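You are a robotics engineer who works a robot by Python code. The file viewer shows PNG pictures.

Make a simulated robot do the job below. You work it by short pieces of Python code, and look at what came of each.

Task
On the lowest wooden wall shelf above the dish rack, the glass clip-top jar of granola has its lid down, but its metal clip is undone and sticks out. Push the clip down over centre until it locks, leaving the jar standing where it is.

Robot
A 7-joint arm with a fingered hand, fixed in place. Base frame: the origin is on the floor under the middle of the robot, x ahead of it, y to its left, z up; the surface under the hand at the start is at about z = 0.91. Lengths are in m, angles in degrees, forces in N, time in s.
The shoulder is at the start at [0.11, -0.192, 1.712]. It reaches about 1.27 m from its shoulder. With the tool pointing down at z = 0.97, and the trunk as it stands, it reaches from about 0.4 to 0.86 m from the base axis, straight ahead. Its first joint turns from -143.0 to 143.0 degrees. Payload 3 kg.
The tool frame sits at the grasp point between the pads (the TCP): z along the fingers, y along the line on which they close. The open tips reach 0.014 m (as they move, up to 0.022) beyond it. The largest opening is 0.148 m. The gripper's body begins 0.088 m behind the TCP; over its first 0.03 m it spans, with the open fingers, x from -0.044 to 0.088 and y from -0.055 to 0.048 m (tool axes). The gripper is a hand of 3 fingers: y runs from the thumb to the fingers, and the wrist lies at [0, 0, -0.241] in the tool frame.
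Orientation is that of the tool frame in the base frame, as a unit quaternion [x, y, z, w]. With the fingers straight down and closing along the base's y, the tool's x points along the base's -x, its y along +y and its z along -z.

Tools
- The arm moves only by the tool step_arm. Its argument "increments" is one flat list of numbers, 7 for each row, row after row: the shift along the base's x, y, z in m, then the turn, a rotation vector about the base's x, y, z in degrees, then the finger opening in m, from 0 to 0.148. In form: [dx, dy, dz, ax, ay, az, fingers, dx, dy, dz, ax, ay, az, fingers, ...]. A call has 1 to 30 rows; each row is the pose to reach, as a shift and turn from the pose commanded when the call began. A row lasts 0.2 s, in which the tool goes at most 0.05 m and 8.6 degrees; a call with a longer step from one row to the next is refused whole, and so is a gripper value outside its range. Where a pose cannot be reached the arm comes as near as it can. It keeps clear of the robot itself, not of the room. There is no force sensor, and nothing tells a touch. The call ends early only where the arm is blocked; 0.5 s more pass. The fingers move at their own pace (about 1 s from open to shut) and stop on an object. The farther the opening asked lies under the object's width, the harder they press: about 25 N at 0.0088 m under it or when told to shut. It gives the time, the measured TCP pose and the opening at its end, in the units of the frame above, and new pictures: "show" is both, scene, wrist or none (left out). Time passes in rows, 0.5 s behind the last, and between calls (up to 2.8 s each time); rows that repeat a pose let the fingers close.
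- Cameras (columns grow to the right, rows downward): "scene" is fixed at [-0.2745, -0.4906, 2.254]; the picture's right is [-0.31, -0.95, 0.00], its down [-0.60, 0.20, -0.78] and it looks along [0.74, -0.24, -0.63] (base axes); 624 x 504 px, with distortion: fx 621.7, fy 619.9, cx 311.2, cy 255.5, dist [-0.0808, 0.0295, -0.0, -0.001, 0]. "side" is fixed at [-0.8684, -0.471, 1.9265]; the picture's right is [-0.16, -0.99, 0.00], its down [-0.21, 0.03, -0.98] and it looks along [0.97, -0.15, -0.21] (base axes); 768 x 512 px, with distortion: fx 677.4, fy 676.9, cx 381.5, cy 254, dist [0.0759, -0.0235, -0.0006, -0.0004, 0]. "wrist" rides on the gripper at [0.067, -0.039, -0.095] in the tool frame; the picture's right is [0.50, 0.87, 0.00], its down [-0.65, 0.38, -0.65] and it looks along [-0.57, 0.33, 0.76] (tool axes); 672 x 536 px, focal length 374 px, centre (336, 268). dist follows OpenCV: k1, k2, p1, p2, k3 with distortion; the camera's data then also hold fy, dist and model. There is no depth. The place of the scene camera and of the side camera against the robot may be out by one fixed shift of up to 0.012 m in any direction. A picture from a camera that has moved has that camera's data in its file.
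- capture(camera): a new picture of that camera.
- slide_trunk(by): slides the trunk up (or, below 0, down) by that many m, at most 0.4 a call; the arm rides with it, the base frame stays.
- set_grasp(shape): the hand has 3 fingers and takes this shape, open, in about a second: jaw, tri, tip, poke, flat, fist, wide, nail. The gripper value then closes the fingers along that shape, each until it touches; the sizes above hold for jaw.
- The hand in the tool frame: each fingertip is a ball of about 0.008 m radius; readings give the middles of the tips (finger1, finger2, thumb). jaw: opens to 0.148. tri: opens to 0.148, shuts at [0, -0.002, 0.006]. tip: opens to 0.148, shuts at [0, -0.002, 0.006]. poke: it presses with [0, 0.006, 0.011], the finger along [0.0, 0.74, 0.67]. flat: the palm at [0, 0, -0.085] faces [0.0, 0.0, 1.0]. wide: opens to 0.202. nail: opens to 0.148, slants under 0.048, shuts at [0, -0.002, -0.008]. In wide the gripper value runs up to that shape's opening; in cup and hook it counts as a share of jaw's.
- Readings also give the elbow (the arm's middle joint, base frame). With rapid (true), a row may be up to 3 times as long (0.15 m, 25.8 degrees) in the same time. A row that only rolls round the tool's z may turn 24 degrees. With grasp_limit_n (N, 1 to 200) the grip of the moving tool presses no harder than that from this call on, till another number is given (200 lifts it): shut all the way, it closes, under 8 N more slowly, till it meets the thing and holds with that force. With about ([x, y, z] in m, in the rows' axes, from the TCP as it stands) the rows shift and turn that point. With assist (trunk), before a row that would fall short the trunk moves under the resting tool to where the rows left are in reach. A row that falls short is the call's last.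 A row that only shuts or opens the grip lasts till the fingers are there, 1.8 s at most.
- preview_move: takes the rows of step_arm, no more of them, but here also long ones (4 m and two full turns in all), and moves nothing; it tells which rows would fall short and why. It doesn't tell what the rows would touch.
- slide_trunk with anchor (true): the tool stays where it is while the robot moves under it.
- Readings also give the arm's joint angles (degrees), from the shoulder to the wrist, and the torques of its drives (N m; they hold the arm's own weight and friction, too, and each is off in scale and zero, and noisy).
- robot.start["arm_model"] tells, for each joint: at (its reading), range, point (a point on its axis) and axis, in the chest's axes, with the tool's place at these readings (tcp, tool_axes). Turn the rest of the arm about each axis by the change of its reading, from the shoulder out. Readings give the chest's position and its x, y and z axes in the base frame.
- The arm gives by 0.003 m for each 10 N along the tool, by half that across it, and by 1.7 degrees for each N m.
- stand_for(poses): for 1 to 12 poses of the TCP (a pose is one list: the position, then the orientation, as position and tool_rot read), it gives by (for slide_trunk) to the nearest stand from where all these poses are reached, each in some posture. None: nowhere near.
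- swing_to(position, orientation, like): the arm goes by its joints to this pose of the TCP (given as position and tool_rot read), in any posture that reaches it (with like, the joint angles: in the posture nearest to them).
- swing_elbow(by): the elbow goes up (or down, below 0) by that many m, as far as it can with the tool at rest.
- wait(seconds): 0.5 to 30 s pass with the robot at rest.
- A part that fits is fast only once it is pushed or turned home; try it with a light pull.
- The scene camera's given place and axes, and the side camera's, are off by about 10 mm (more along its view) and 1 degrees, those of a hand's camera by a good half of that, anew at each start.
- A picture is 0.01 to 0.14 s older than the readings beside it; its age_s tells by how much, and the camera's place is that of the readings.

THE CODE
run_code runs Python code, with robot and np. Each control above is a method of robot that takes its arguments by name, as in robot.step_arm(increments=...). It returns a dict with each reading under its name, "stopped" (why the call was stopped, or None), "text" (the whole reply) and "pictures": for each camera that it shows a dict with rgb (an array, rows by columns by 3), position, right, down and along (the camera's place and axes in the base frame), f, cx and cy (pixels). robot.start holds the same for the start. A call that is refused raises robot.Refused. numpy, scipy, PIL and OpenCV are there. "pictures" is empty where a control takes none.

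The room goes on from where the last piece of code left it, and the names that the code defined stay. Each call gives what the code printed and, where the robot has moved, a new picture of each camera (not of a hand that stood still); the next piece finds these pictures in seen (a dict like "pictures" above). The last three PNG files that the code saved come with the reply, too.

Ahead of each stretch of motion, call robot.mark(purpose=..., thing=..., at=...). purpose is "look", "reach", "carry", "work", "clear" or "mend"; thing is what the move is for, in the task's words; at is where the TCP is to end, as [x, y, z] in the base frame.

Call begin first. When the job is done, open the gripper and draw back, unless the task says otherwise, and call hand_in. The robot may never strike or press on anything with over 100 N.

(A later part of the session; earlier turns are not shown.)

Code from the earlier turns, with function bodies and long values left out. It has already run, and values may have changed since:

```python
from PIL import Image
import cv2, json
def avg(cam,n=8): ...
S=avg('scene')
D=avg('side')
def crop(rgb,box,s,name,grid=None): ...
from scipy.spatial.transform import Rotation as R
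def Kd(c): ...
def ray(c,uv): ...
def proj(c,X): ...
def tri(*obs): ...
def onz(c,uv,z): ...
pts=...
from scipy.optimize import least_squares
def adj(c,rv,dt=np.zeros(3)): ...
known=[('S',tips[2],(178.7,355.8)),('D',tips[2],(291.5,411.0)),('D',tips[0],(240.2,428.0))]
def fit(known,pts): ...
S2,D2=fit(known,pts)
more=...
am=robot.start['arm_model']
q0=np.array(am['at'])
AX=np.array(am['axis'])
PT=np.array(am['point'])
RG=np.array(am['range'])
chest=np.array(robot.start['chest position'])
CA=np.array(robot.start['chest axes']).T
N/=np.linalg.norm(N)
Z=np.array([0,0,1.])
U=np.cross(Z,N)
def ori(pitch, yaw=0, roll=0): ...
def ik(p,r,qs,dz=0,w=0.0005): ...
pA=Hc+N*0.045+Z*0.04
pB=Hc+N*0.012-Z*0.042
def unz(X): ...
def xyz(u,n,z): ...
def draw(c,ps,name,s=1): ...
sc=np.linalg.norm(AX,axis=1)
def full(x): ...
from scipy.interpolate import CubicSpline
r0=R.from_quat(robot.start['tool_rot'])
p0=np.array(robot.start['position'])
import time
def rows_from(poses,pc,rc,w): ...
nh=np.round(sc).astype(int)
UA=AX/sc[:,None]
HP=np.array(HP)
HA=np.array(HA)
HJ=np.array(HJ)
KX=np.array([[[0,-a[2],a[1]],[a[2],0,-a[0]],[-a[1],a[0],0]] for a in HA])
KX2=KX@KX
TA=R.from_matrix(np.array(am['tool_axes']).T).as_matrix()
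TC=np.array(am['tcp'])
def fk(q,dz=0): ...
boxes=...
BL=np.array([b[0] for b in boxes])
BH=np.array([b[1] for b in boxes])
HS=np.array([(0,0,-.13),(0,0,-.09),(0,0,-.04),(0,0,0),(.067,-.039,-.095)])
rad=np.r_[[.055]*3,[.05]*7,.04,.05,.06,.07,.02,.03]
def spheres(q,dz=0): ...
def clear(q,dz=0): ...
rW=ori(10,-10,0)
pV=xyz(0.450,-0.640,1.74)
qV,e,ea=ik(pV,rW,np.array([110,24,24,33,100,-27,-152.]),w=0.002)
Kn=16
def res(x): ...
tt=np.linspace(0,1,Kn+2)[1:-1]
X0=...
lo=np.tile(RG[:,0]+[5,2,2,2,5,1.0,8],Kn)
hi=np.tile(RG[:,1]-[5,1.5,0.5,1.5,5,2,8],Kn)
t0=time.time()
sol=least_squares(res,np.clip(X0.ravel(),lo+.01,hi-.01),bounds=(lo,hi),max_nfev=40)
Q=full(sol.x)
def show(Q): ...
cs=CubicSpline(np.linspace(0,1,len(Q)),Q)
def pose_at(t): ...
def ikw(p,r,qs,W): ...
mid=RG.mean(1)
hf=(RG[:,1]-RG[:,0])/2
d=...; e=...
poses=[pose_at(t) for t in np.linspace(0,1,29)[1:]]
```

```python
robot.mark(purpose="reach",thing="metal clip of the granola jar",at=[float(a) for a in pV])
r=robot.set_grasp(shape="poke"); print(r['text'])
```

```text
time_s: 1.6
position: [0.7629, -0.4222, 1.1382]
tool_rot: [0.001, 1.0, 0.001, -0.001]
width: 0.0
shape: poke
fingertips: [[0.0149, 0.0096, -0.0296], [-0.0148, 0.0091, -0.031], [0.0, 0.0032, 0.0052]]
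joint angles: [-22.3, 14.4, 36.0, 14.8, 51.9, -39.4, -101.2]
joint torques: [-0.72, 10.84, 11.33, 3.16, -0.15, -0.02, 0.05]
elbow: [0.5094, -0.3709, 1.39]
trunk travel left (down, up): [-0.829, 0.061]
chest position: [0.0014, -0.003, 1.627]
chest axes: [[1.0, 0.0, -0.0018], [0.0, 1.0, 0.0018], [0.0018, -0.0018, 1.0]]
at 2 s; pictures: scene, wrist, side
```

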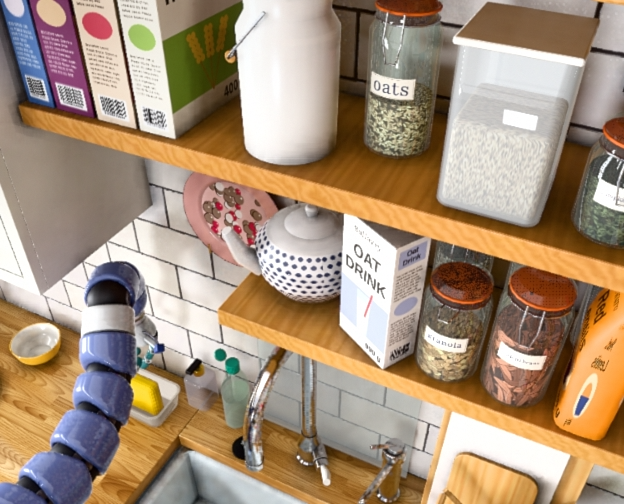

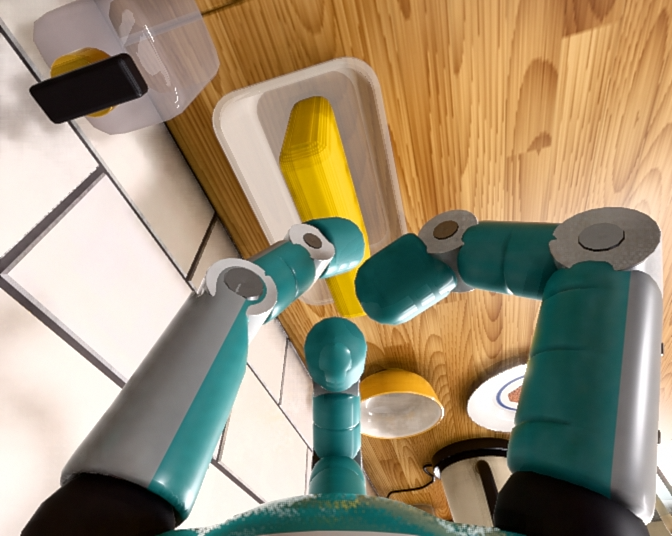

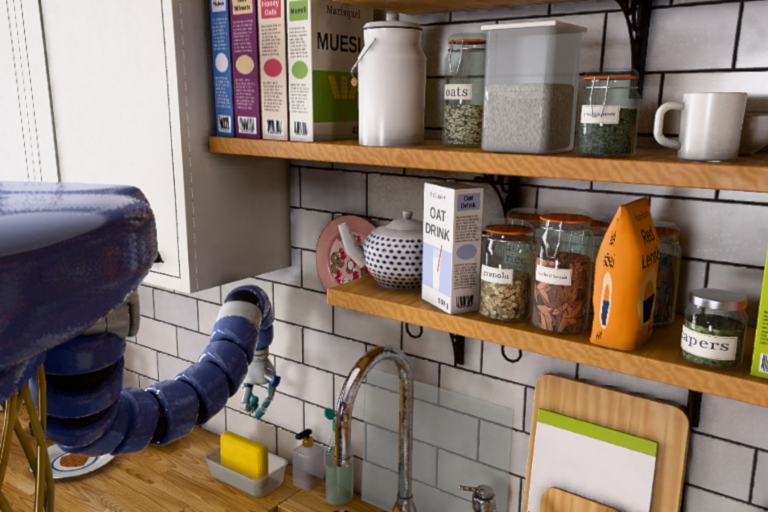

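```python
pc,rc=p0.copy(),r0
log=[]
def go(poses,show='both',w=0.0,**kw):
    global pc,rc
    r=robot.step_arm(increments=rows_from(poses,pc,rc,w),show=show,**kw)
    pc,rc=poses[-1]
    print(r['text']); print('stopped',r['stopped'],'err unz',unz(np.array(r['position'])-pc),'rot err',np.degrees((R.from_quat(r['tool_rot'])*rc.inv()).as_rotvec()))
    log.append(r); return r
poses=[pose_at(t) for t in np.linspace(0,.45,16)[1:]]
r=go(poses)
q=np.array(r['joint angles']); print(cs(.45).round(1), fk(q)[0], fk(q)[2][9], clear(q)[0].min())
```

```text
time_s: 5.9
position: [0.5107, -0.3803, 1.3575]
tool_rot: [-0.375, 0.887, 0.069, 0.261]
width: 0.0
shape: poke
fingertips: [[0.0173, 0.0093, -0.0315], [-0.0171, 0.0091, -0.0323], [0.0, -0.0003, 0.0058]]
joint angles: [54.9, 16.7, 21.1, 35.0, 123.2, -39.2, -98.1]
joint torques: [0.02, 10.67, -0.28, -2.86, -0.07, 0.45, 0.1]
elbow: [0.2329, -0.5904, 1.4399]
joints allow a turn about the tool's z of: [280.0, -70.0]
trunk travel left (down, up): [-0.829, 0.061]
chest position: [0.0023, -0.0042, 1.6012]
chest axes: [[1.0, -0.0001, -0.0008], [0.0001, 1.0, 0.0025], [0.0008, -0.0025, 1.0]]
stopped None err unz [ 0.0005  0.0019 -0.    ] rot err [-0.3218 -0.2479 -0.0596]
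[  53.    15.6   30.3   35.5  128.6  -34.9 -106.7] [ 0.5089 -0.3774  1.3874] [ 0.2307 -0.5917  1.466 ] 0.07995335881660308
at 6 s; pictures: scene, wrist, side
```

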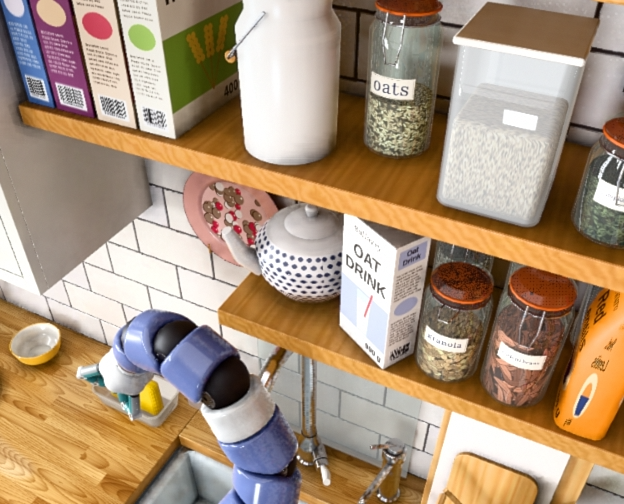

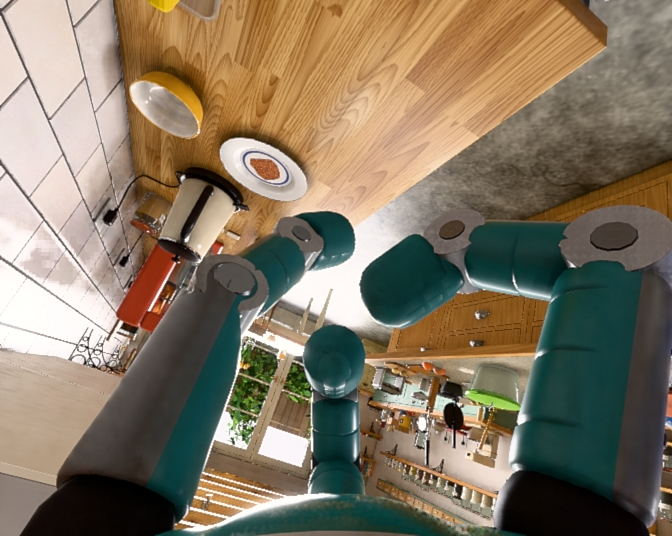

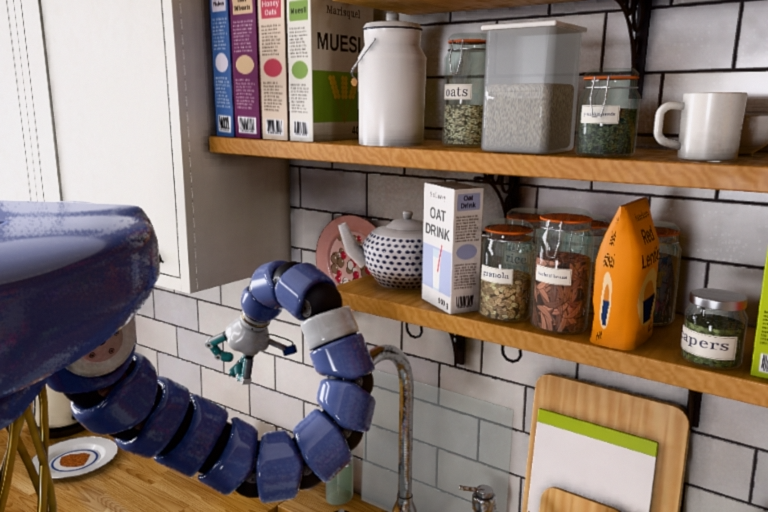

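```python
poses=[pose_at(t) for t in np.linspace(.45,.92,17)[1:]]
print(robot.preview_move(increments=rows_from(poses,pc,rc,0.0))['text'])
r=go(poses)
q=np.array(r['joint angles']); dz=r['chest position'][2]-1.627; print(clear(q,dz)[0].min())
W1=avg('wrist',4); S1=avg('scene',6); D1=avg('side',6); r1=r
```

```text
every row is in reach
fingertips at the last pose, as now bent (base frame): [[0.153, -0.691, 1.681], [0.177, -0.667, 1.688], [0.193, -0.706, 1.68]]
time_s: 10.3
position: [0.1879, -0.7019, 1.682]
tool_rot: [-0.249, 0.784, -0.486, 0.295]
width: 0.0
shape: poke
fingertips: [[0.0173, 0.0093, -0.0315], [-0.0171, 0.0091, -0.0323], [0.0, -0.0003, 0.0058]]
joint angles: [120.0, 21.7, 19.4, 35.6, 113.3, -27.8, -143.3]
joint torques: [-0.45, 10.83, -0.52, -2.99, -0.75, 0.89, 0.13]
elbow: [-0.1992, -0.4903, 1.6006]
joints allow a turn about the tool's z of: [320.0, -30.0]
trunk travel left (down, up): [-0.804, 0.086]
chest position: [-0.0002, -0.0047, 1.6654]
chest axes: [[1.0, 0.0, 0.0007], [0.0, 1.0, 0.0025], [-0.0007, -0.0025, 1.0]]
stopped None err unz [0.0006 0.0021 0.0013] rot err [ 0.215  -0.2201 -0.0083]
0.07271323423382742
at 10 s; pictures: scene, wrist, side
```

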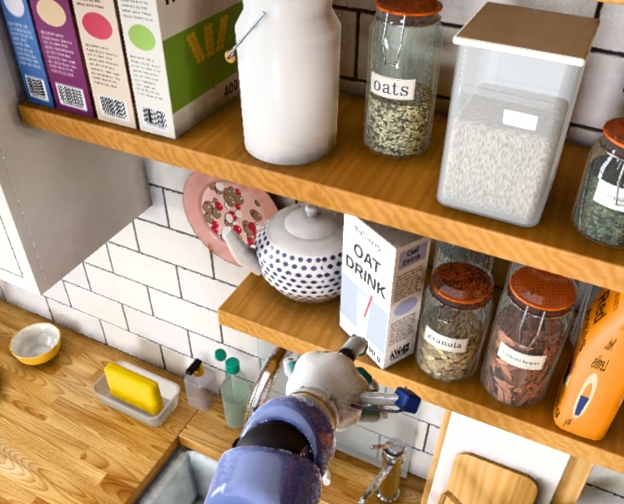

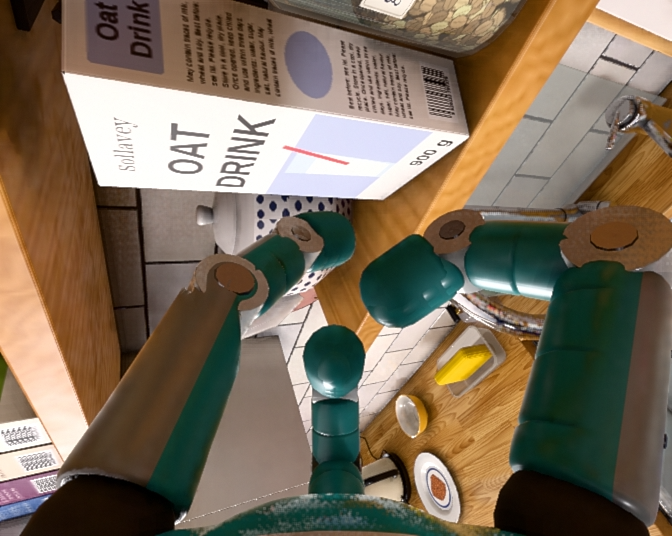

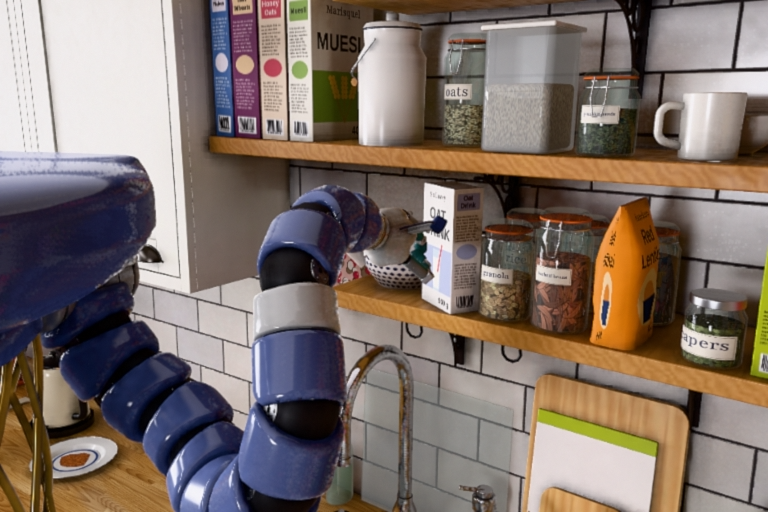

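```python
for k,uv in (('oat front bottom',(468,135)),('oat left bottom',(383,199)),('oat front top',(62,72)),('oat top left',(99,186))):
    a,b={**pts,**more}[k]; X,_=tri((S2,a),(D2,b)); X3,e=tri((S2,a),(D2,b),(W1,uv)); print(k,proj(W1,X),uv,unz(X),unz(X3),np.round(e,4))
print(W1['position'],proj(S2,W1['position']),proj(D2,W1['position']))
crop(S1['rgb'],(330,320,440,430),9,'a.png',10)
crop(D1['rgb'],(380,195,480,295),9,'b.png',10)
```

```text
oat front bottom [[472.8967 126.3775]] (468, 135) [ 0.3728 -0.738   1.5438] [ 0.3705 -0.7386  1.5435] [0.0018 0.0023 0.0038]
oat left bottom [[386.1519 193.8529]] (383, 199) [ 0.2817 -0.7867  1.5461] [ 0.281  -0.7846  1.5479] [0.0018 0.0019 0.0034]
oat front top [[47.2221 47.0166]] (62, 72) [ 0.373  -0.7368  1.7704] [ 0.369  -0.7391  1.7683] [0.0022 0.004  0.0055]
oat top left [[ 82.4257 178.3531]] (99, 186) [ 0.2861 -0.7743  1.7724] [ 0.2815 -0.7794  1.7681] [0.001  0.0048 0.0046]
[ 0.0792 -0.7029  1.736 ] [[396.4053 395.2196]] [[433.3308 229.9535]]
at 10 s; pictures: a.png, b.png
```

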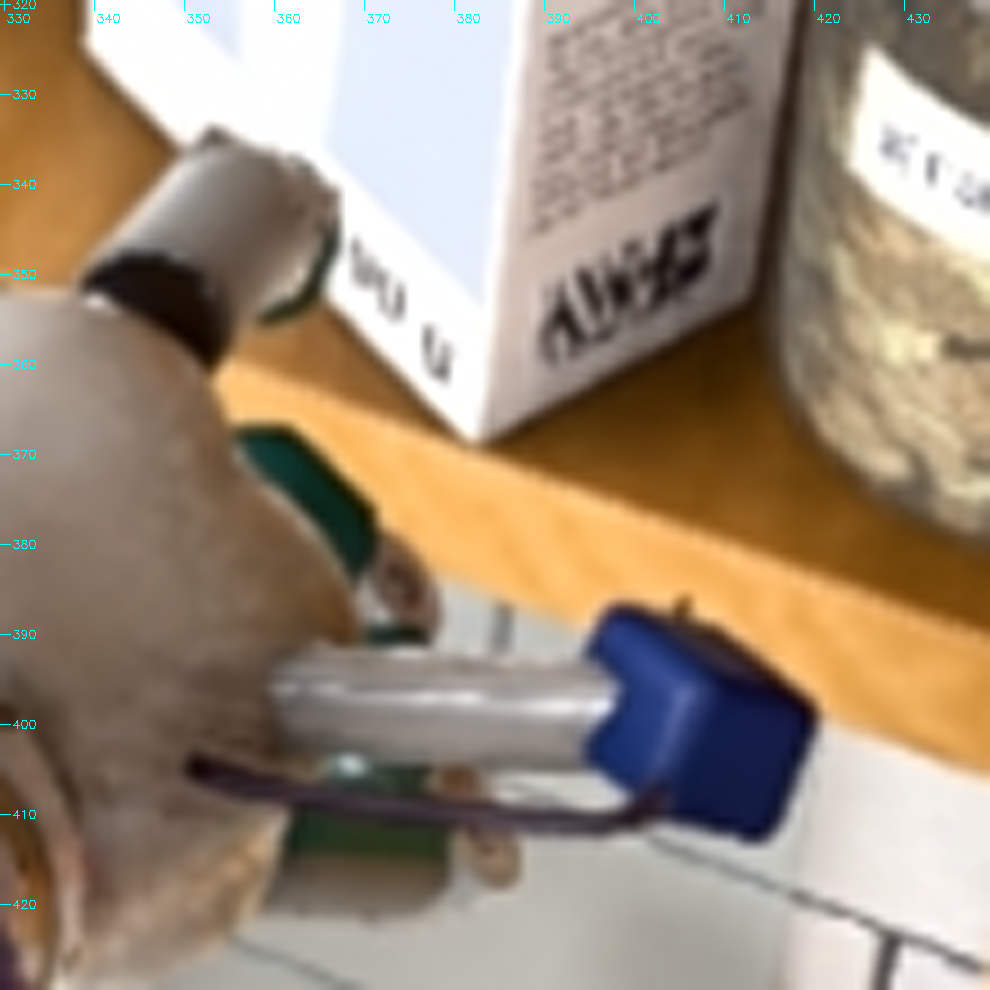

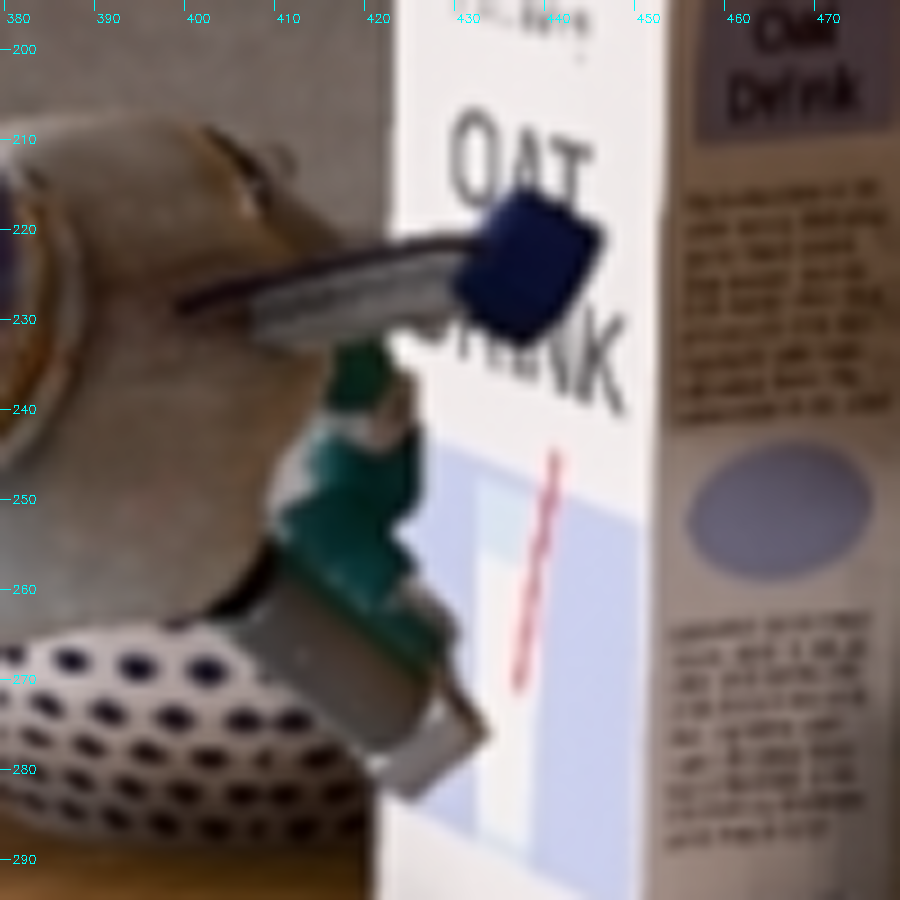

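```python
poses=[pose_at(t) for t in np.linspace(.92,1,5)[1:]]
r=go(poses)
W2=avg('wrist',6); S3=avg('scene',6); D3=avg('side',6); r2=r
crop(W2['rgb'],(130,0,580,330),3,'a.png',20)
```

```text
time_s: 11.6
position: [0.1383, -0.7695, 1.7416]
tool_rot: [-0.235, 0.73, -0.611, 0.198]
width: 0.0
shape: poke
fingertips: [[0.0173, 0.0093, -0.0315], [-0.0171, 0.0091, -0.0323], [0.0, -0.0003, 0.0058]]
joint angles: [118.1, 21.8, 24.4, 35.3, 102.4, -24.4, -152.6]
joint torques: [-0.05, 11.8, 0.05, -3.64, -0.88, 0.35, 0.08]
elbow: [-0.2046, -0.4707, 1.6071]
joints allow a turn about the tool's z of: [330.0, -20.0]
trunk travel left (down, up): [-0.869, 0.021]
chest position: [-0.0004, -0.0048, 1.6653]
chest axes: [[1.0, 0.0, 0.0008], [0.0, 1.0, 0.0026], [-0.0008, -0.0026, 1.0]]
stopped None err unz [0.0009 0.0013 0.0016] rot err [ 0.1506 -0.0267  0.3751]
at 12 s; pictures: scene, wrist, side, a.png
```

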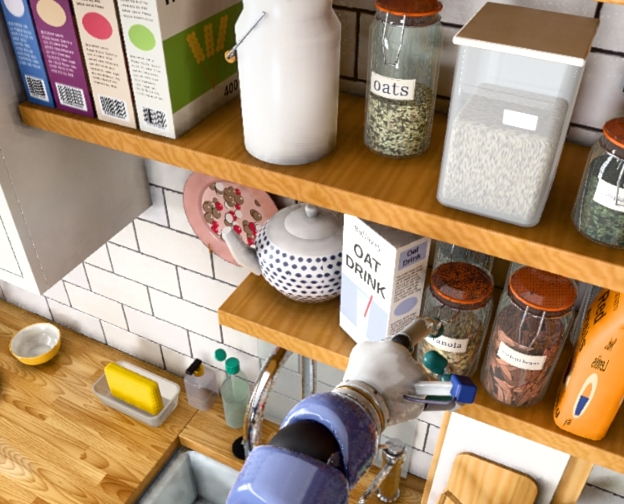

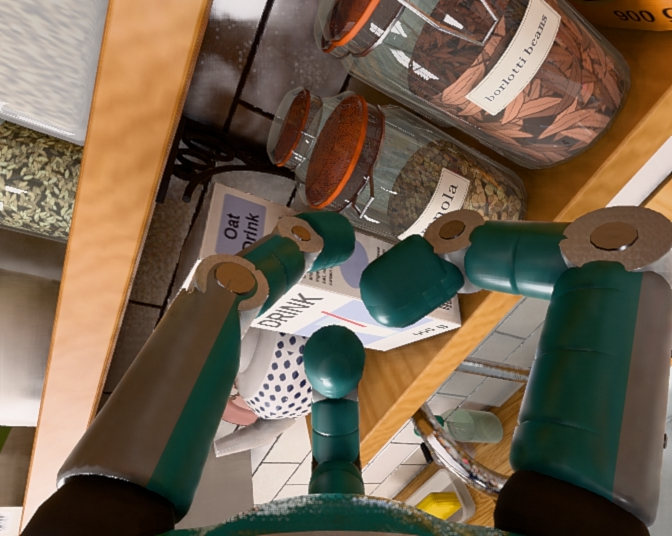

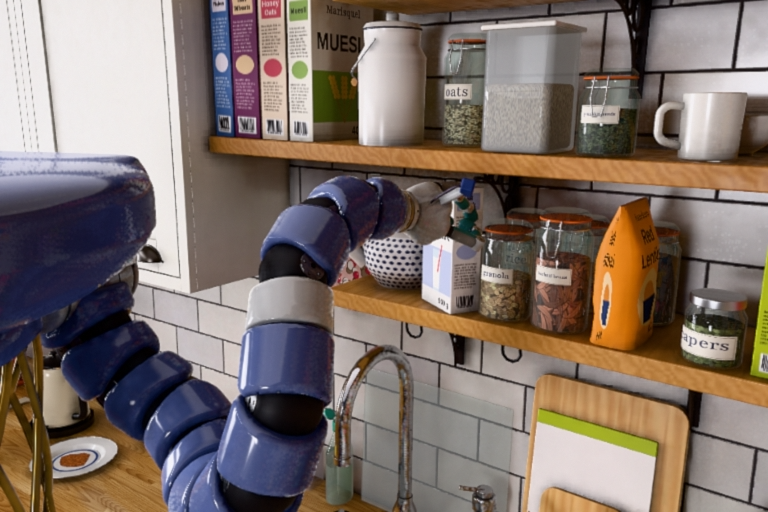

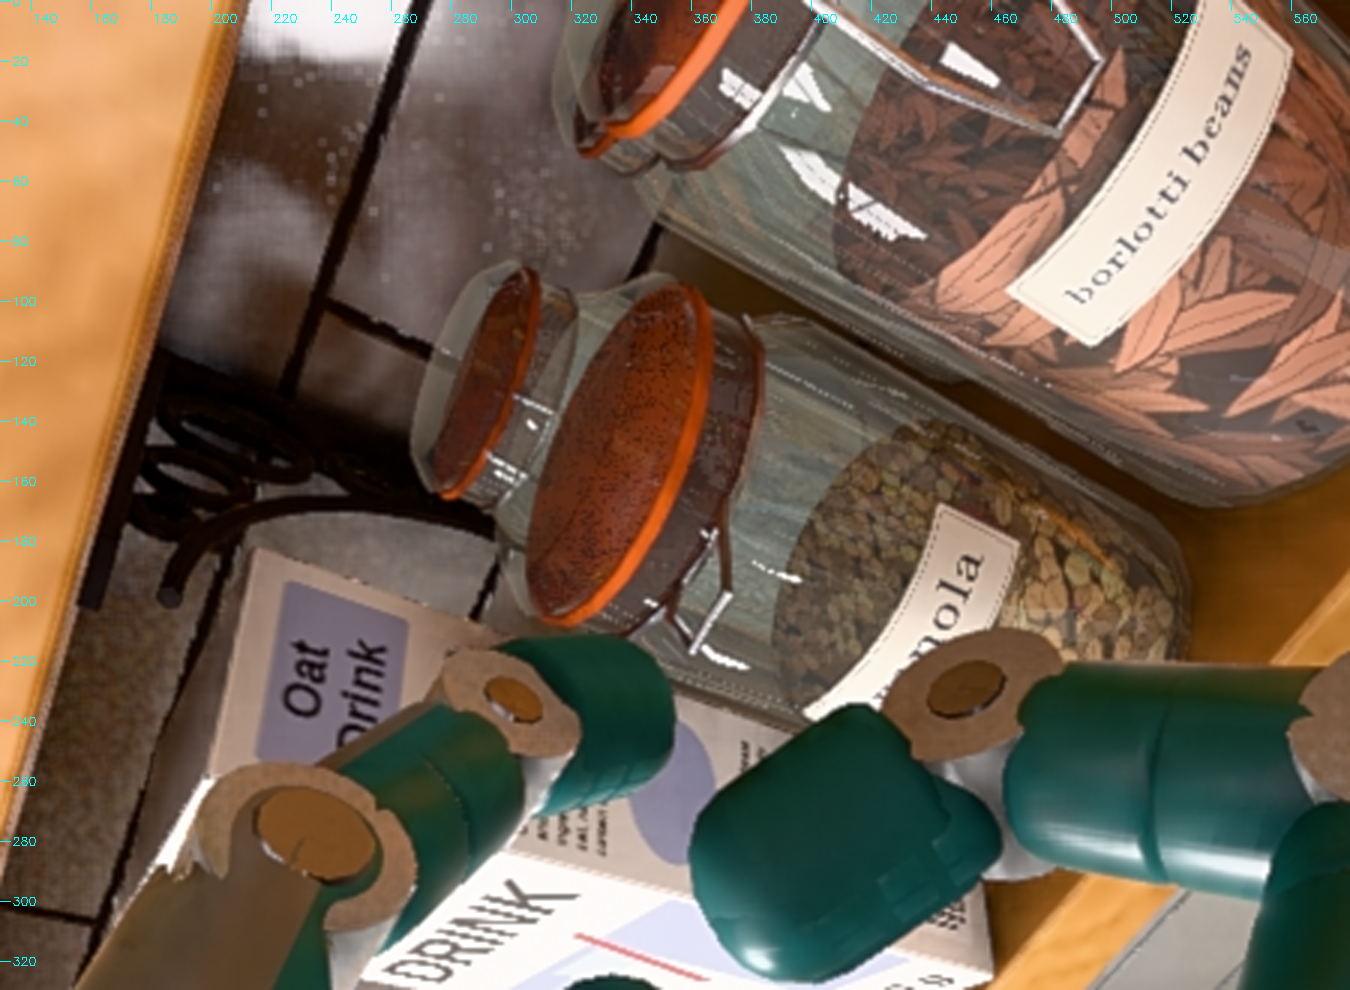

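```python
crop(W2['rgb'],(325,145,405,235),11,'a.png',10)
crop(W1['rgb'],(300,0,540,220),5,'b.png',20)
crop(W2['rgb'],(190,170,500,370),4,'c.png',20)
for k in ('clip endL','clip endR','hingeL','hingeR','label TR','label TL','seal centre','oat front bottom','oat left bottom','oat top right'):
    a,b={**pts,**more}[k]; X,_=tri((S2,a),(D2,b)); print(k,proj(W2,X))
Rt=R.from_quat(r2['tool_rot']); print(proj(W2,Rt.apply(r2['fingertips'])+r2['position']))
```

```text
clip endL [[361.2029 210.2641]]
clip endR [[374.3287 189.4289]]
hingeL [[356.3768 189.1939]]
hingeR [[374.268  161.5013]]
label TR [[446.299  161.0082]]
label TL [[398.4301 233.1011]]
seal centre [[335.2636 145.2544]]
oat front bottom [[462.7195 321.9004]]
oat left bottom [[386.565  349.3896]]
oat top right [[214.0728 174.3857]]
[[406.617  298.4076]
 [336.4222 370.6984]
 [337.34   241.3546]]
at 12 s; pictures: a.png, b.png, c.png
```

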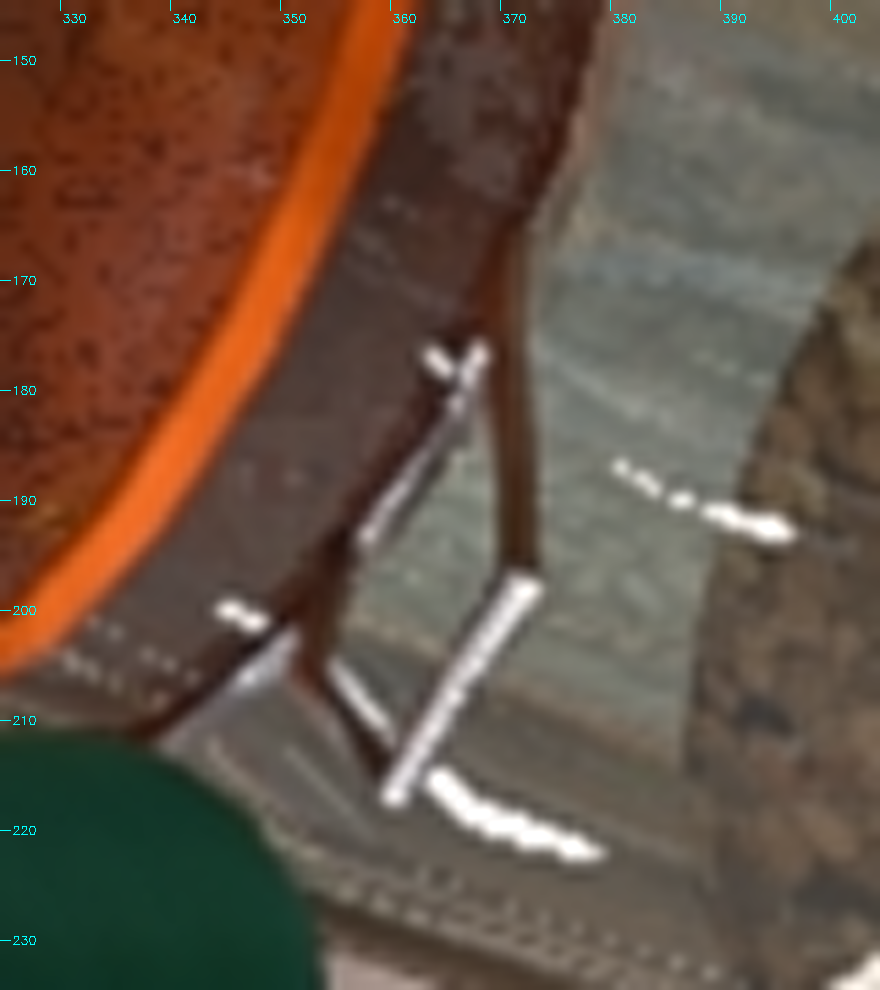

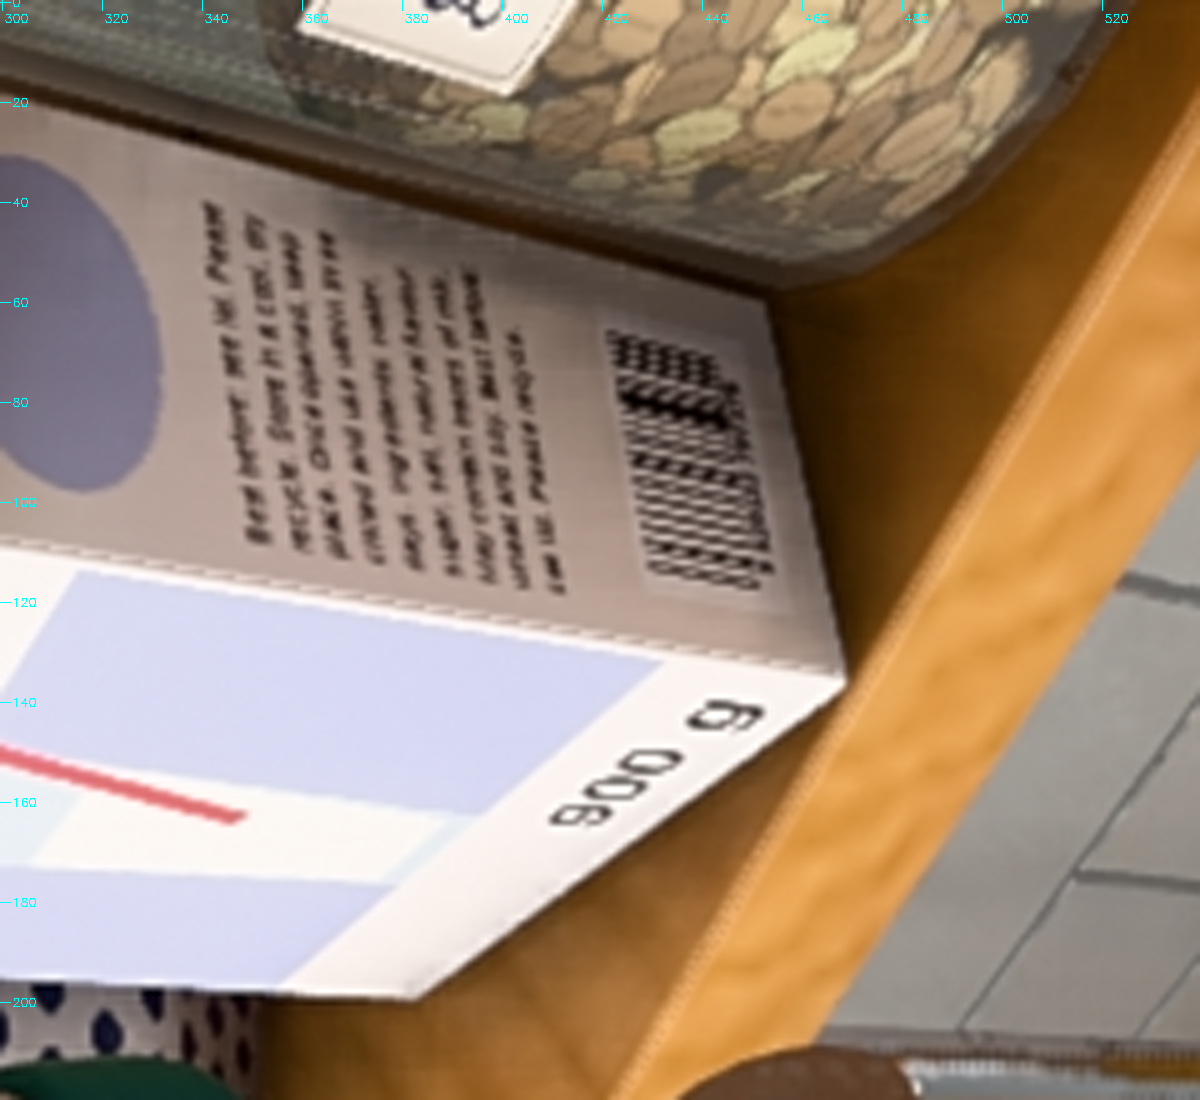

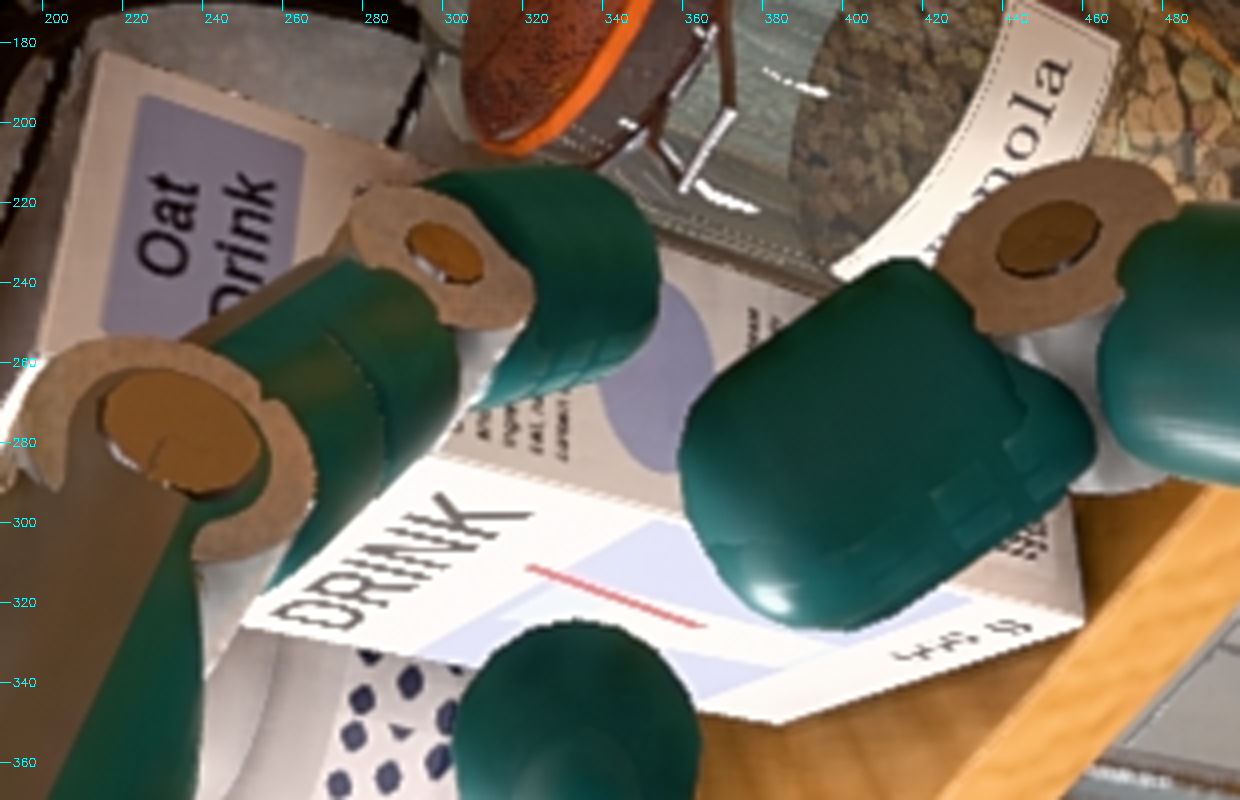

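```python
crop(S['rgb'],(330,305,560,385),6,'a.png',10)
crop(D['rgb'],(415,250,585,325),8,'b.png',10)
W0=robot.start['pictures']['wrist']
Rt0=R.from_quat(robot.start['tool_rot']); t0s=Rt0.apply(robot.start['fingertips'])+robot.start['position']
im=W0['rgb'].copy()
for X in t0s:
    uv=proj(W0,X)[0]; rr=0.008*W0['f']/((X-W0['position'])@W0['along']); print(uv,rr); cv2.circle(im,(int(uv[0]),int(uv[1])),int(rr),(255,0,0),1)
crop(im,(0,50,672,450),2,'c.png',20)
```

```text
[596.5565 126.9159] 29.84301578757978
[333.7609 383.013 ] 16.552053703852586
[ 64.3795 123.4382] 30.109865635371673
at 12 s; pictures: a.png, b.png, c.png
```

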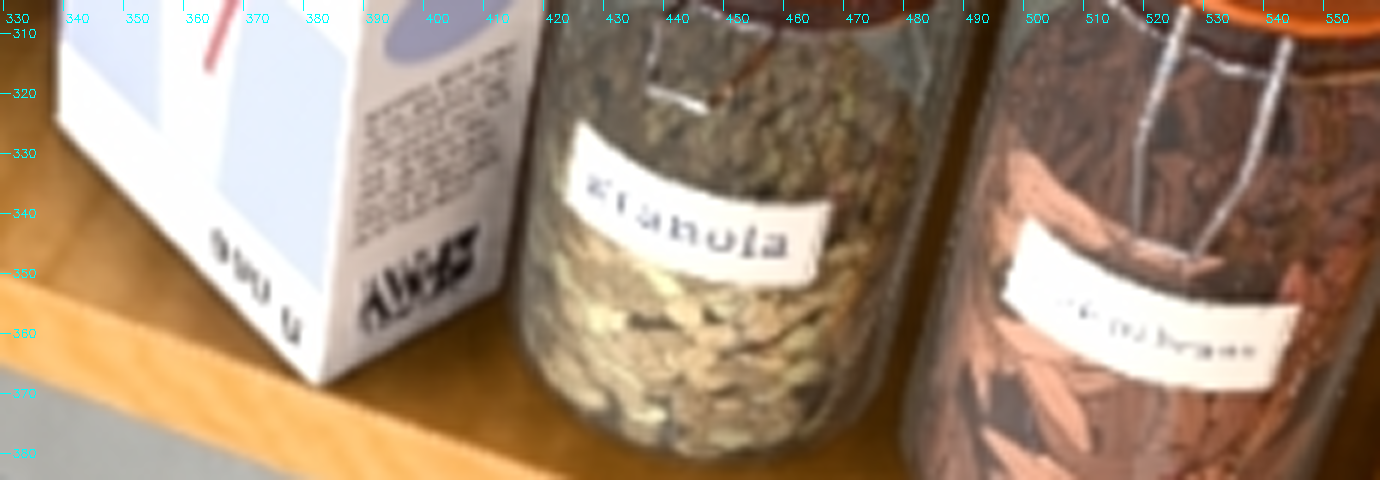

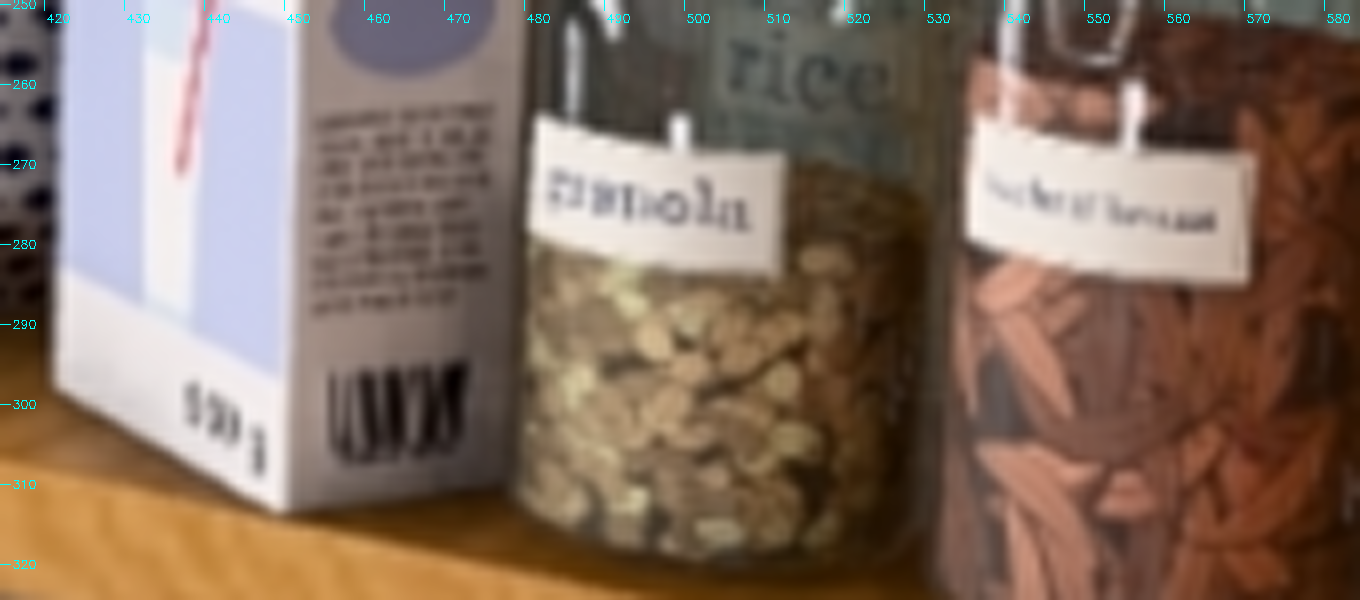

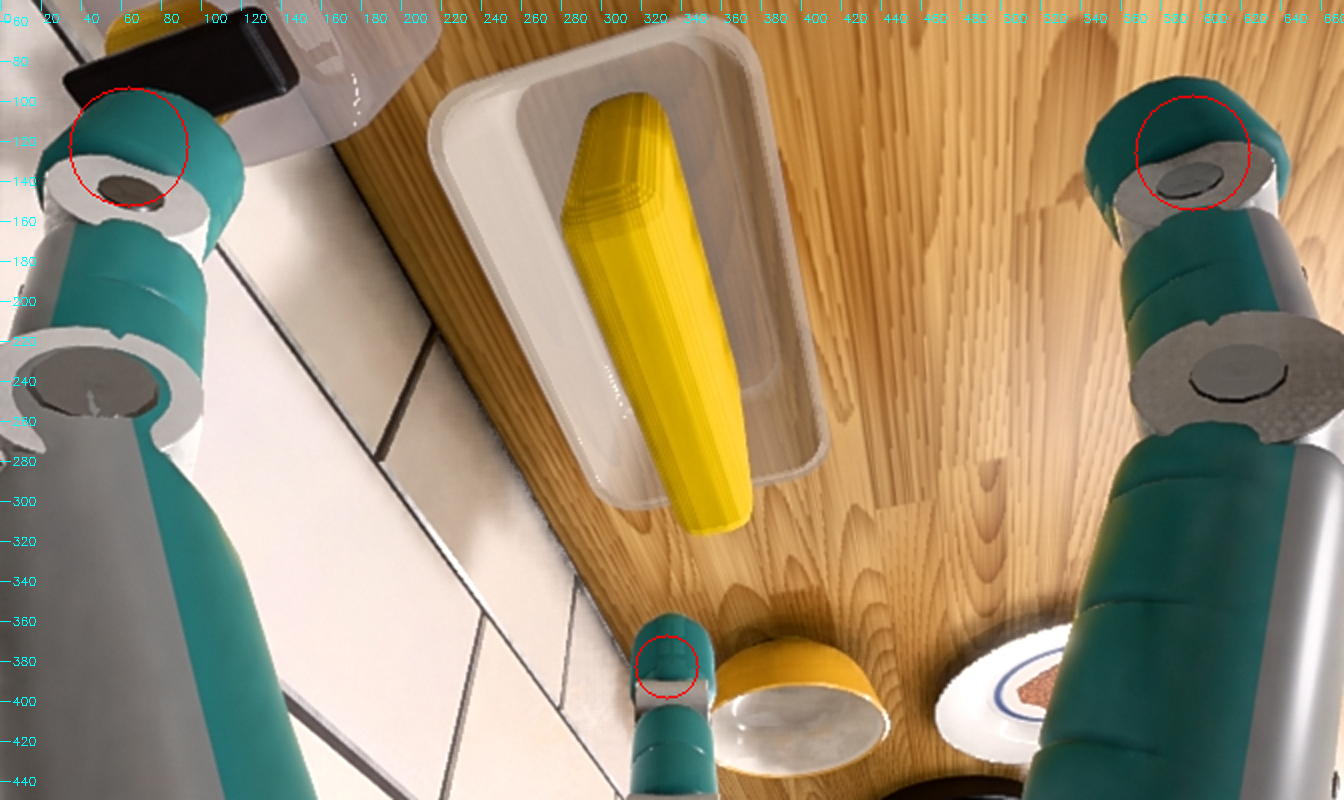

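```python
obs={
'labTR':{'S':(468,338.3),'D':(512.7,268.6),'W2':(442.5,167.5)},
'labBR':{'S':(465.1,351.5),'D':(511.8,284),'W2':(469.2,180)},
'labTL':{'S':(426,324.5),'D':(481.4,263.8),'W2':(397,237.5),'W1':(359,5)},
'labBL':{'S':(423.7,338),'D':(480.3,278.3),'W1':(401.5,18.5)},
'oatFB':{'S':(382.7,368.7),'D':(449.8,313.8),'W1':(468.5,136),'W2':(460,325)},
'oatLB':{'S':(338.7,324.7),'D':(421.2,298.3),'W1':(382.5,199),'W2':(384.5,350.5)},
'oatRB':{'S':(413,352.3),'W1':(452.5,59.5)},
'oatTR':{'S':(431,238),'D':(483,188),'W2':(215,182)},
'oatFT':{'S':(396,249),'D':(455,189),'W1':(62,72)},
'oatTL':{'S':(344,214),'D':(424,182),'W1':(99,186)},
'straw':{'S':(364.2,316.5),'D':(437,271.3),'W1':(347.5,163),'W2':(365.3,326)},
'bTL':{'S':(500.7,340.3),'D':(536,264),'W2':(465,96.5)},
'bBL':{'S':(496.3,354.5),'D':(535.2,279.3),'W2':(494,114.5)},
'bclipL':{'S':(518.3,344.3),'D':(547.7,256.5),'W2':(481.5,43)},
'bclipR':{'S':(528,347.3),'D':(554.3,257.5),'W2':(496,20)},
'endL':{'S':(437.5,319.3),'D':(481.5,234.5),'W2':(360.2,217)},
'endR':{'S':(447.5,323),'D':(488.5,235.5),'W2':(372.3,197.5)},
'hL':{'S':(444.8,303.5),'W2':(355.5,193.5)},
'hR':{'S':(459.3,309.3),'W2':(370.5,166)},
'kneeL':{'S':(439.3,308.7),'W2':(352.5,204.5)},
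'seal':{'S':(461.3,282.6),'D':(508.3,228.8),'W2':(335.5,151)},
'shelfC':{'S':(218.5,311),'D':(327.5,289)},'ushelfC':{'S':(20,105),'D':(209.5,137.5)},'cabC':{'S':(41,294),'D':(191,293)},'cabB':{'S':(152,203),'D':(290,264)},
}
def wadj(c,r,x):
    Rt=R.from_quat(r['tool_rot']); return adj(c,Rt.apply(x[:3]),Rt.apply(x[3:6]))
Wv={'W1':(W1,r1),'W2':(W2,r2)}
def cams(x):
    C={'S':adj(S,x[:3],x[3:6]),'D':adj(D,x[6:9],x[9:12])}
    for k,(c,r) in Wv.items(): C[k]=wadj(c,r,x[12:18])
    return C
def bundle():
    names=list(obs); C=cams(np.zeros(18)); X0=np.array([tri(*[(C[c],uv) for c,uv in obs[n].items()])[0] for n in names])
    def res(x):
        C=cams(x); r=[]; X=x[18:].reshape(-1,3)
        for n,P_ in zip(names,X):
            for c,uv in obs[n].items(): r+=list((proj(C[c],P_)[0]-uv)/(.6 if c in 'SD' else 1.5))
        for n,P_,uv in known: r+=list((proj(C[n],P_)[0]-uv)/1.)
        w0=wadj(W0,robot.start,x[12:18]); uv=proj(w0,t0s)
        r+=list(((uv-np.array([(595,127),(337,377),(67,132)]))/np.array([[4,6],[2,4],[4,6]])).ravel())
        r+=[(uv[0,1]-uv[2,1]+6)/2.5]
        r+=list(x[:3]/0.01)+list(x[3:6]/0.009)+list(x[6:9]/0.01)+list(x[9:12]/0.009)+list(x[12:15]/.007)+list(x[15:18]/.004); return np.array(r)
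    s=least_squares(res,np.r_[np.zeros(18),X0.ravel()],loss='soft_l1',x_scale=.01)
    x=s.x; print('cost',s.cost,np.degrees(x[12:15]),x[15:18]); C=cams(x); X=dict(zip(names,x[18:].reshape(-1,3)))
    for n in names: print(n,unz(X[n]),{c:np.round(proj(C[c],X[n])[0]-uv,1).tolist() for c,uv in obs[n].items()})
    return x,C,X
xb,C,XP=bundle()
print(proj(C['W2'],R.from_quat(r2['tool_rot']).apply(r2['fingertips'])+r2['position']))
```

```text
cost 19.805382874617493 [-0.2788  0.0666  0.5461] [ 0.0014 -0.0016 -0.0021]
labTR [ 0.4753 -0.7568  1.6398] {'S': [-0.2, 0.0], 'D': [-0.0, 0.0], 'W2': [-0.0, -0.7]}
labBR [ 0.4754 -0.7576  1.6128] {'S': [-0.2, -0.1], 'D': [0.3, -0.1], 'W2': [0.6, 0.2]}
labTL [ 0.4155 -0.7581  1.6385] {'S': [-0.2, 0.1], 'D': [0.0, 0.3], 'W2': [-0.5, 0.2], 'W1': [-0.3, -0.6]}
labBL [ 0.4156 -0.7566  1.6129] {'S': [-0.3, 0.1], 'D': [0.1, 0.1], 'W1': [-0.3, -0.5]}
oatFB [ 0.3669 -0.7375  1.5429] {'S': [-0.3, -0.2], 'D': [-0.2, -0.1], 'W1': [0.3, -1.2], 'W2': [0.9, 0.1]}
oatLB [ 0.2707 -0.7937  1.5413] {'S': [0.0, -0.1], 'D': [-0.2, -0.1], 'W1': [0.9, -0.2], 'W2': [0.2, -0.1]}
oatRB [ 0.3971 -0.7872  1.5436] {'S': [-0.3, -0.1], 'W1': [0.2, -0.6]}
oatTR [ 0.3999 -0.7805  1.7694] {'S': [0.6, -0.1], 'D': [-0.4, -0.1], 'W2': [0.5, 0.8]}
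oatFT [ 0.3662 -0.7392  1.7689] {'S': [-0.2, -0.0], 'D': [-1.0, -0.1], 'W1': [0.2, -1.6]}
oatTL [ 0.2774 -0.7821  1.7679] {'S': [0.5, -0.3], 'D': [-0.4, 1.2], 'W1': [-0.5, 0.6]}
straw [ 0.3231 -0.7627  1.6101] {'S': [-0.1, -0.0], 'D': [-0.1, -0.1], 'W1': [0.2, -0.8], 'W2': [0.1, 0.3]}
bTL [ 0.517  -0.7571  1.6544] {'S': [-0.2, 0.2], 'D': [0.5, -0.2], 'W2': [-0.4, 0.2]}
bBL [ 0.5171 -0.7559  1.6284] {'S': [0.2, -0.1], 'D': [0.1, -0.2], 'W2': [0.3, 1.0]}
bclipL [ 0.5406 -0.7419  1.6731] {'S': [0.7, -0.0], 'D': [-0.4, 0.0], 'W2': [0.0, 0.5]}
bclipR [ 0.5522 -0.7417  1.6731] {'S': [0.1, -0.0], 'D': [-0.1, 0.0], 'W2': [-0.0, 0.0]}
endL [ 0.4383 -0.7102  1.7018] {'S': [-0.1, 0.2], 'D': [0.5, 0.0], 'W2': [-0.5, 0.3]}
endR [ 0.4515 -0.7092  1.702 ] {'S': [-0.2, 0.1], 'D': [0.4, -0.0], 'W2': [-0.3, 0.0]}
hL [ 0.4355 -0.7585  1.6867] {'S': [-0.2, 0.0], 'W2': [0.0, -0.5]}
hR [ 0.4565 -0.7539  1.6891] {'S': [0.1, -0.0], 'W2': [-0.1, 0.2]}
kneeL [ 0.4338 -0.7374  1.6951] {'S': [0.3, -0.1], 'W2': [0.0, 1.0]}
seal [ 0.4466 -0.7939  1.6997] {'S': [0.2, 0.1], 'D': [0.1, 0.2], 'W2': [-1.4, 1.0]}
shelfC [ 0.0807 -0.7367  1.5398] {'S': [0.1, -0.0], 'D': [-0.1, 0.0]}
ushelfC [-0.2698 -0.7509  1.8292] {'S': [-0.2, 0.0], 'D': [0.3, 0.0]}
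cabC [-0.2736 -0.6755  1.4834] {'S': [0.6, -0.0], 'D': [-1.1, -0.1]}
cabB [-0.2647 -0.9976  1.4902] {'S': [-0.4, 0.1], 'D': [0.5, -0.0]}
[[408.2884 296.7482]
 [340.5297 367.9145]
 [339.862  241.7678]]
at 12 s; pictures: none, as the robot has not moved
```

```python
H=xyz(0.4455,-0.756,1.688); TIP=np.array([0,-0.0003,0.0058])
def ball(phi,rho,s):
    a=np.radians(phi); return H+rho*(N*np.cos(a)+Z*np.sin(a))+s*(-N*np.sin(a)+Z*np.cos(a))
bias=xyz(0.0007,0.0013,0.0014)
def tcp_for(b,r=None):
    r=r or rW; return b-r.apply(TIP)-bias,r
def tipnow(r): return np.array(r['position'])+R.from_quat(r['tool_rot']).apply(r['fingertips'][2])
bA=ball(17,0.041,0.019); b0=pc+rW.apply(TIP)+bias; ctrl=bA+N*0.02+Z*0.014
path=[(1-t)**2*b0+2*t*(1-t)*ctrl+t*t*bA for t in (.15,.35,.55,.72,.86,.95,1)]
print(unz(np.array(path)))
arc=[tcp_for(ball(f,.041,.0105)) for f in np.linspace(17,-80,12)]
print(robot.preview_move(increments=rows_from([tcp_for(b) for b in path]+arc,pc,rc,0.0))['text'])
robot.mark(purpose="reach",thing="metal clip of the granola jar",at=[float(a) for a in tcp_for(bA)[0]])
r=go([tcp_for(b) for b in path]); print(unz(tipnow(r)))
W3=avg('wrist',6); S4=avg('scene',6); D4=avg('side',6); r3=r
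def overlay(W,r,name,phi=17,box=(230,90,490,330),s=4):
    c=wadj(W,r,xb[12:18]); a=np.clip(W['rgb'],0,255).astype(np.uint8)[box[1]:box[3],box[0]:box[2]]; a=cv2.resize(a,None,fx=s,fy=s,interpolation=cv2.INTER_CUBIC)
    P_=[ball(phi,.0485,0)+U*.0066,ball(phi,.0485,0)-U*.0066,H+U*.0105,H-U*.0105,XP['labTR'],XP['labBR'],XP['labTL'],XP['seal'],tipnow(r)]
    for uv in proj(c,np.array(P_)): cv2.circle(a,(int((uv[0]-box[0]+.5)*s),int((uv[1]-box[1]+.5)*s)),5,(255,255,0),1)
    for u in range(-(-box[0]//20)*20,box[2],20): x=int((u-box[0]+.5)*s); cv2.line(a,(x,0),(x,10),(0,255,255),1); cv2.putText(a,str(u),(x+2,22),0,.4,(0,255,255),1)
    for v in range(-(-box[1]//20)*20,box[3],20): y=int((v-box[1]+.5)*s); cv2.line(a,(0,y),(10,y),(0,255,255),1); cv2.putText(a,str(v),(12,y+4),0,.4,(0,255,255),1)
    Image.fromarray(a).save(name)
overlay(W3,r3,'a.png')
crop(S4['rgb'],(410,250,510,370),8,'b.png',10)
crop(D4['rgb'],(450,190,550,290),9,'c.png',10)
```

```text
[[ 0.45   -0.6609  1.738 ]
 [ 0.4481 -0.6803  1.734 ]
 [ 0.4468 -0.6967  1.7296]
 [ 0.446  -0.7082  1.7256]
 [ 0.4456 -0.716   1.722 ]
 [ 0.4455 -0.7203  1.7195]
 [ 0.4455 -0.7223  1.7182]]
every row is in reach
fingertips at the last pose, as now bent (base frame): [[0.177, -0.814, 1.646], [0.205, -0.794, 1.646], [0.213, -0.836, 1.649]]
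time_s: 13.6
position: [0.1981, -0.8194, 1.7178]
tool_rot: [-0.233, 0.73, -0.612, 0.197]
width: 0.0
shape: poke
fingertips: [[0.0173, 0.0093, -0.0315], [-0.0171, 0.0091, -0.0323], [0.0, -0.0003, 0.0058]]
joint angles: [104.6, 20.3, 28.1, 34.8, 93.7, -24.0, -152.3]
joint torques: [-1.08, 11.5, 0.76, -2.57, -0.89, 0.79, 0.09]
elbow: [-0.1442, -0.518, 1.5881]
joints allow a turn about the tool's z of: [320.0, -20.0]
trunk travel left (down, up): [-0.869, 0.021]
chest position: [0.0001, -0.005, 1.6654]
chest axes: [[1.0, 0.0, 0.0005], [0.0, 1.0, 0.0027], [-0.0005, -0.0027, 1.0]]
stopped None err unz [0.0006 0.0016 0.0003] rot err [ 0.0851 -0.1101  0.1154]
[ 0.4454 -0.722   1.7171]
at 14 s; pictures: scene, wrist, side, a.png, b.png, c.png
```

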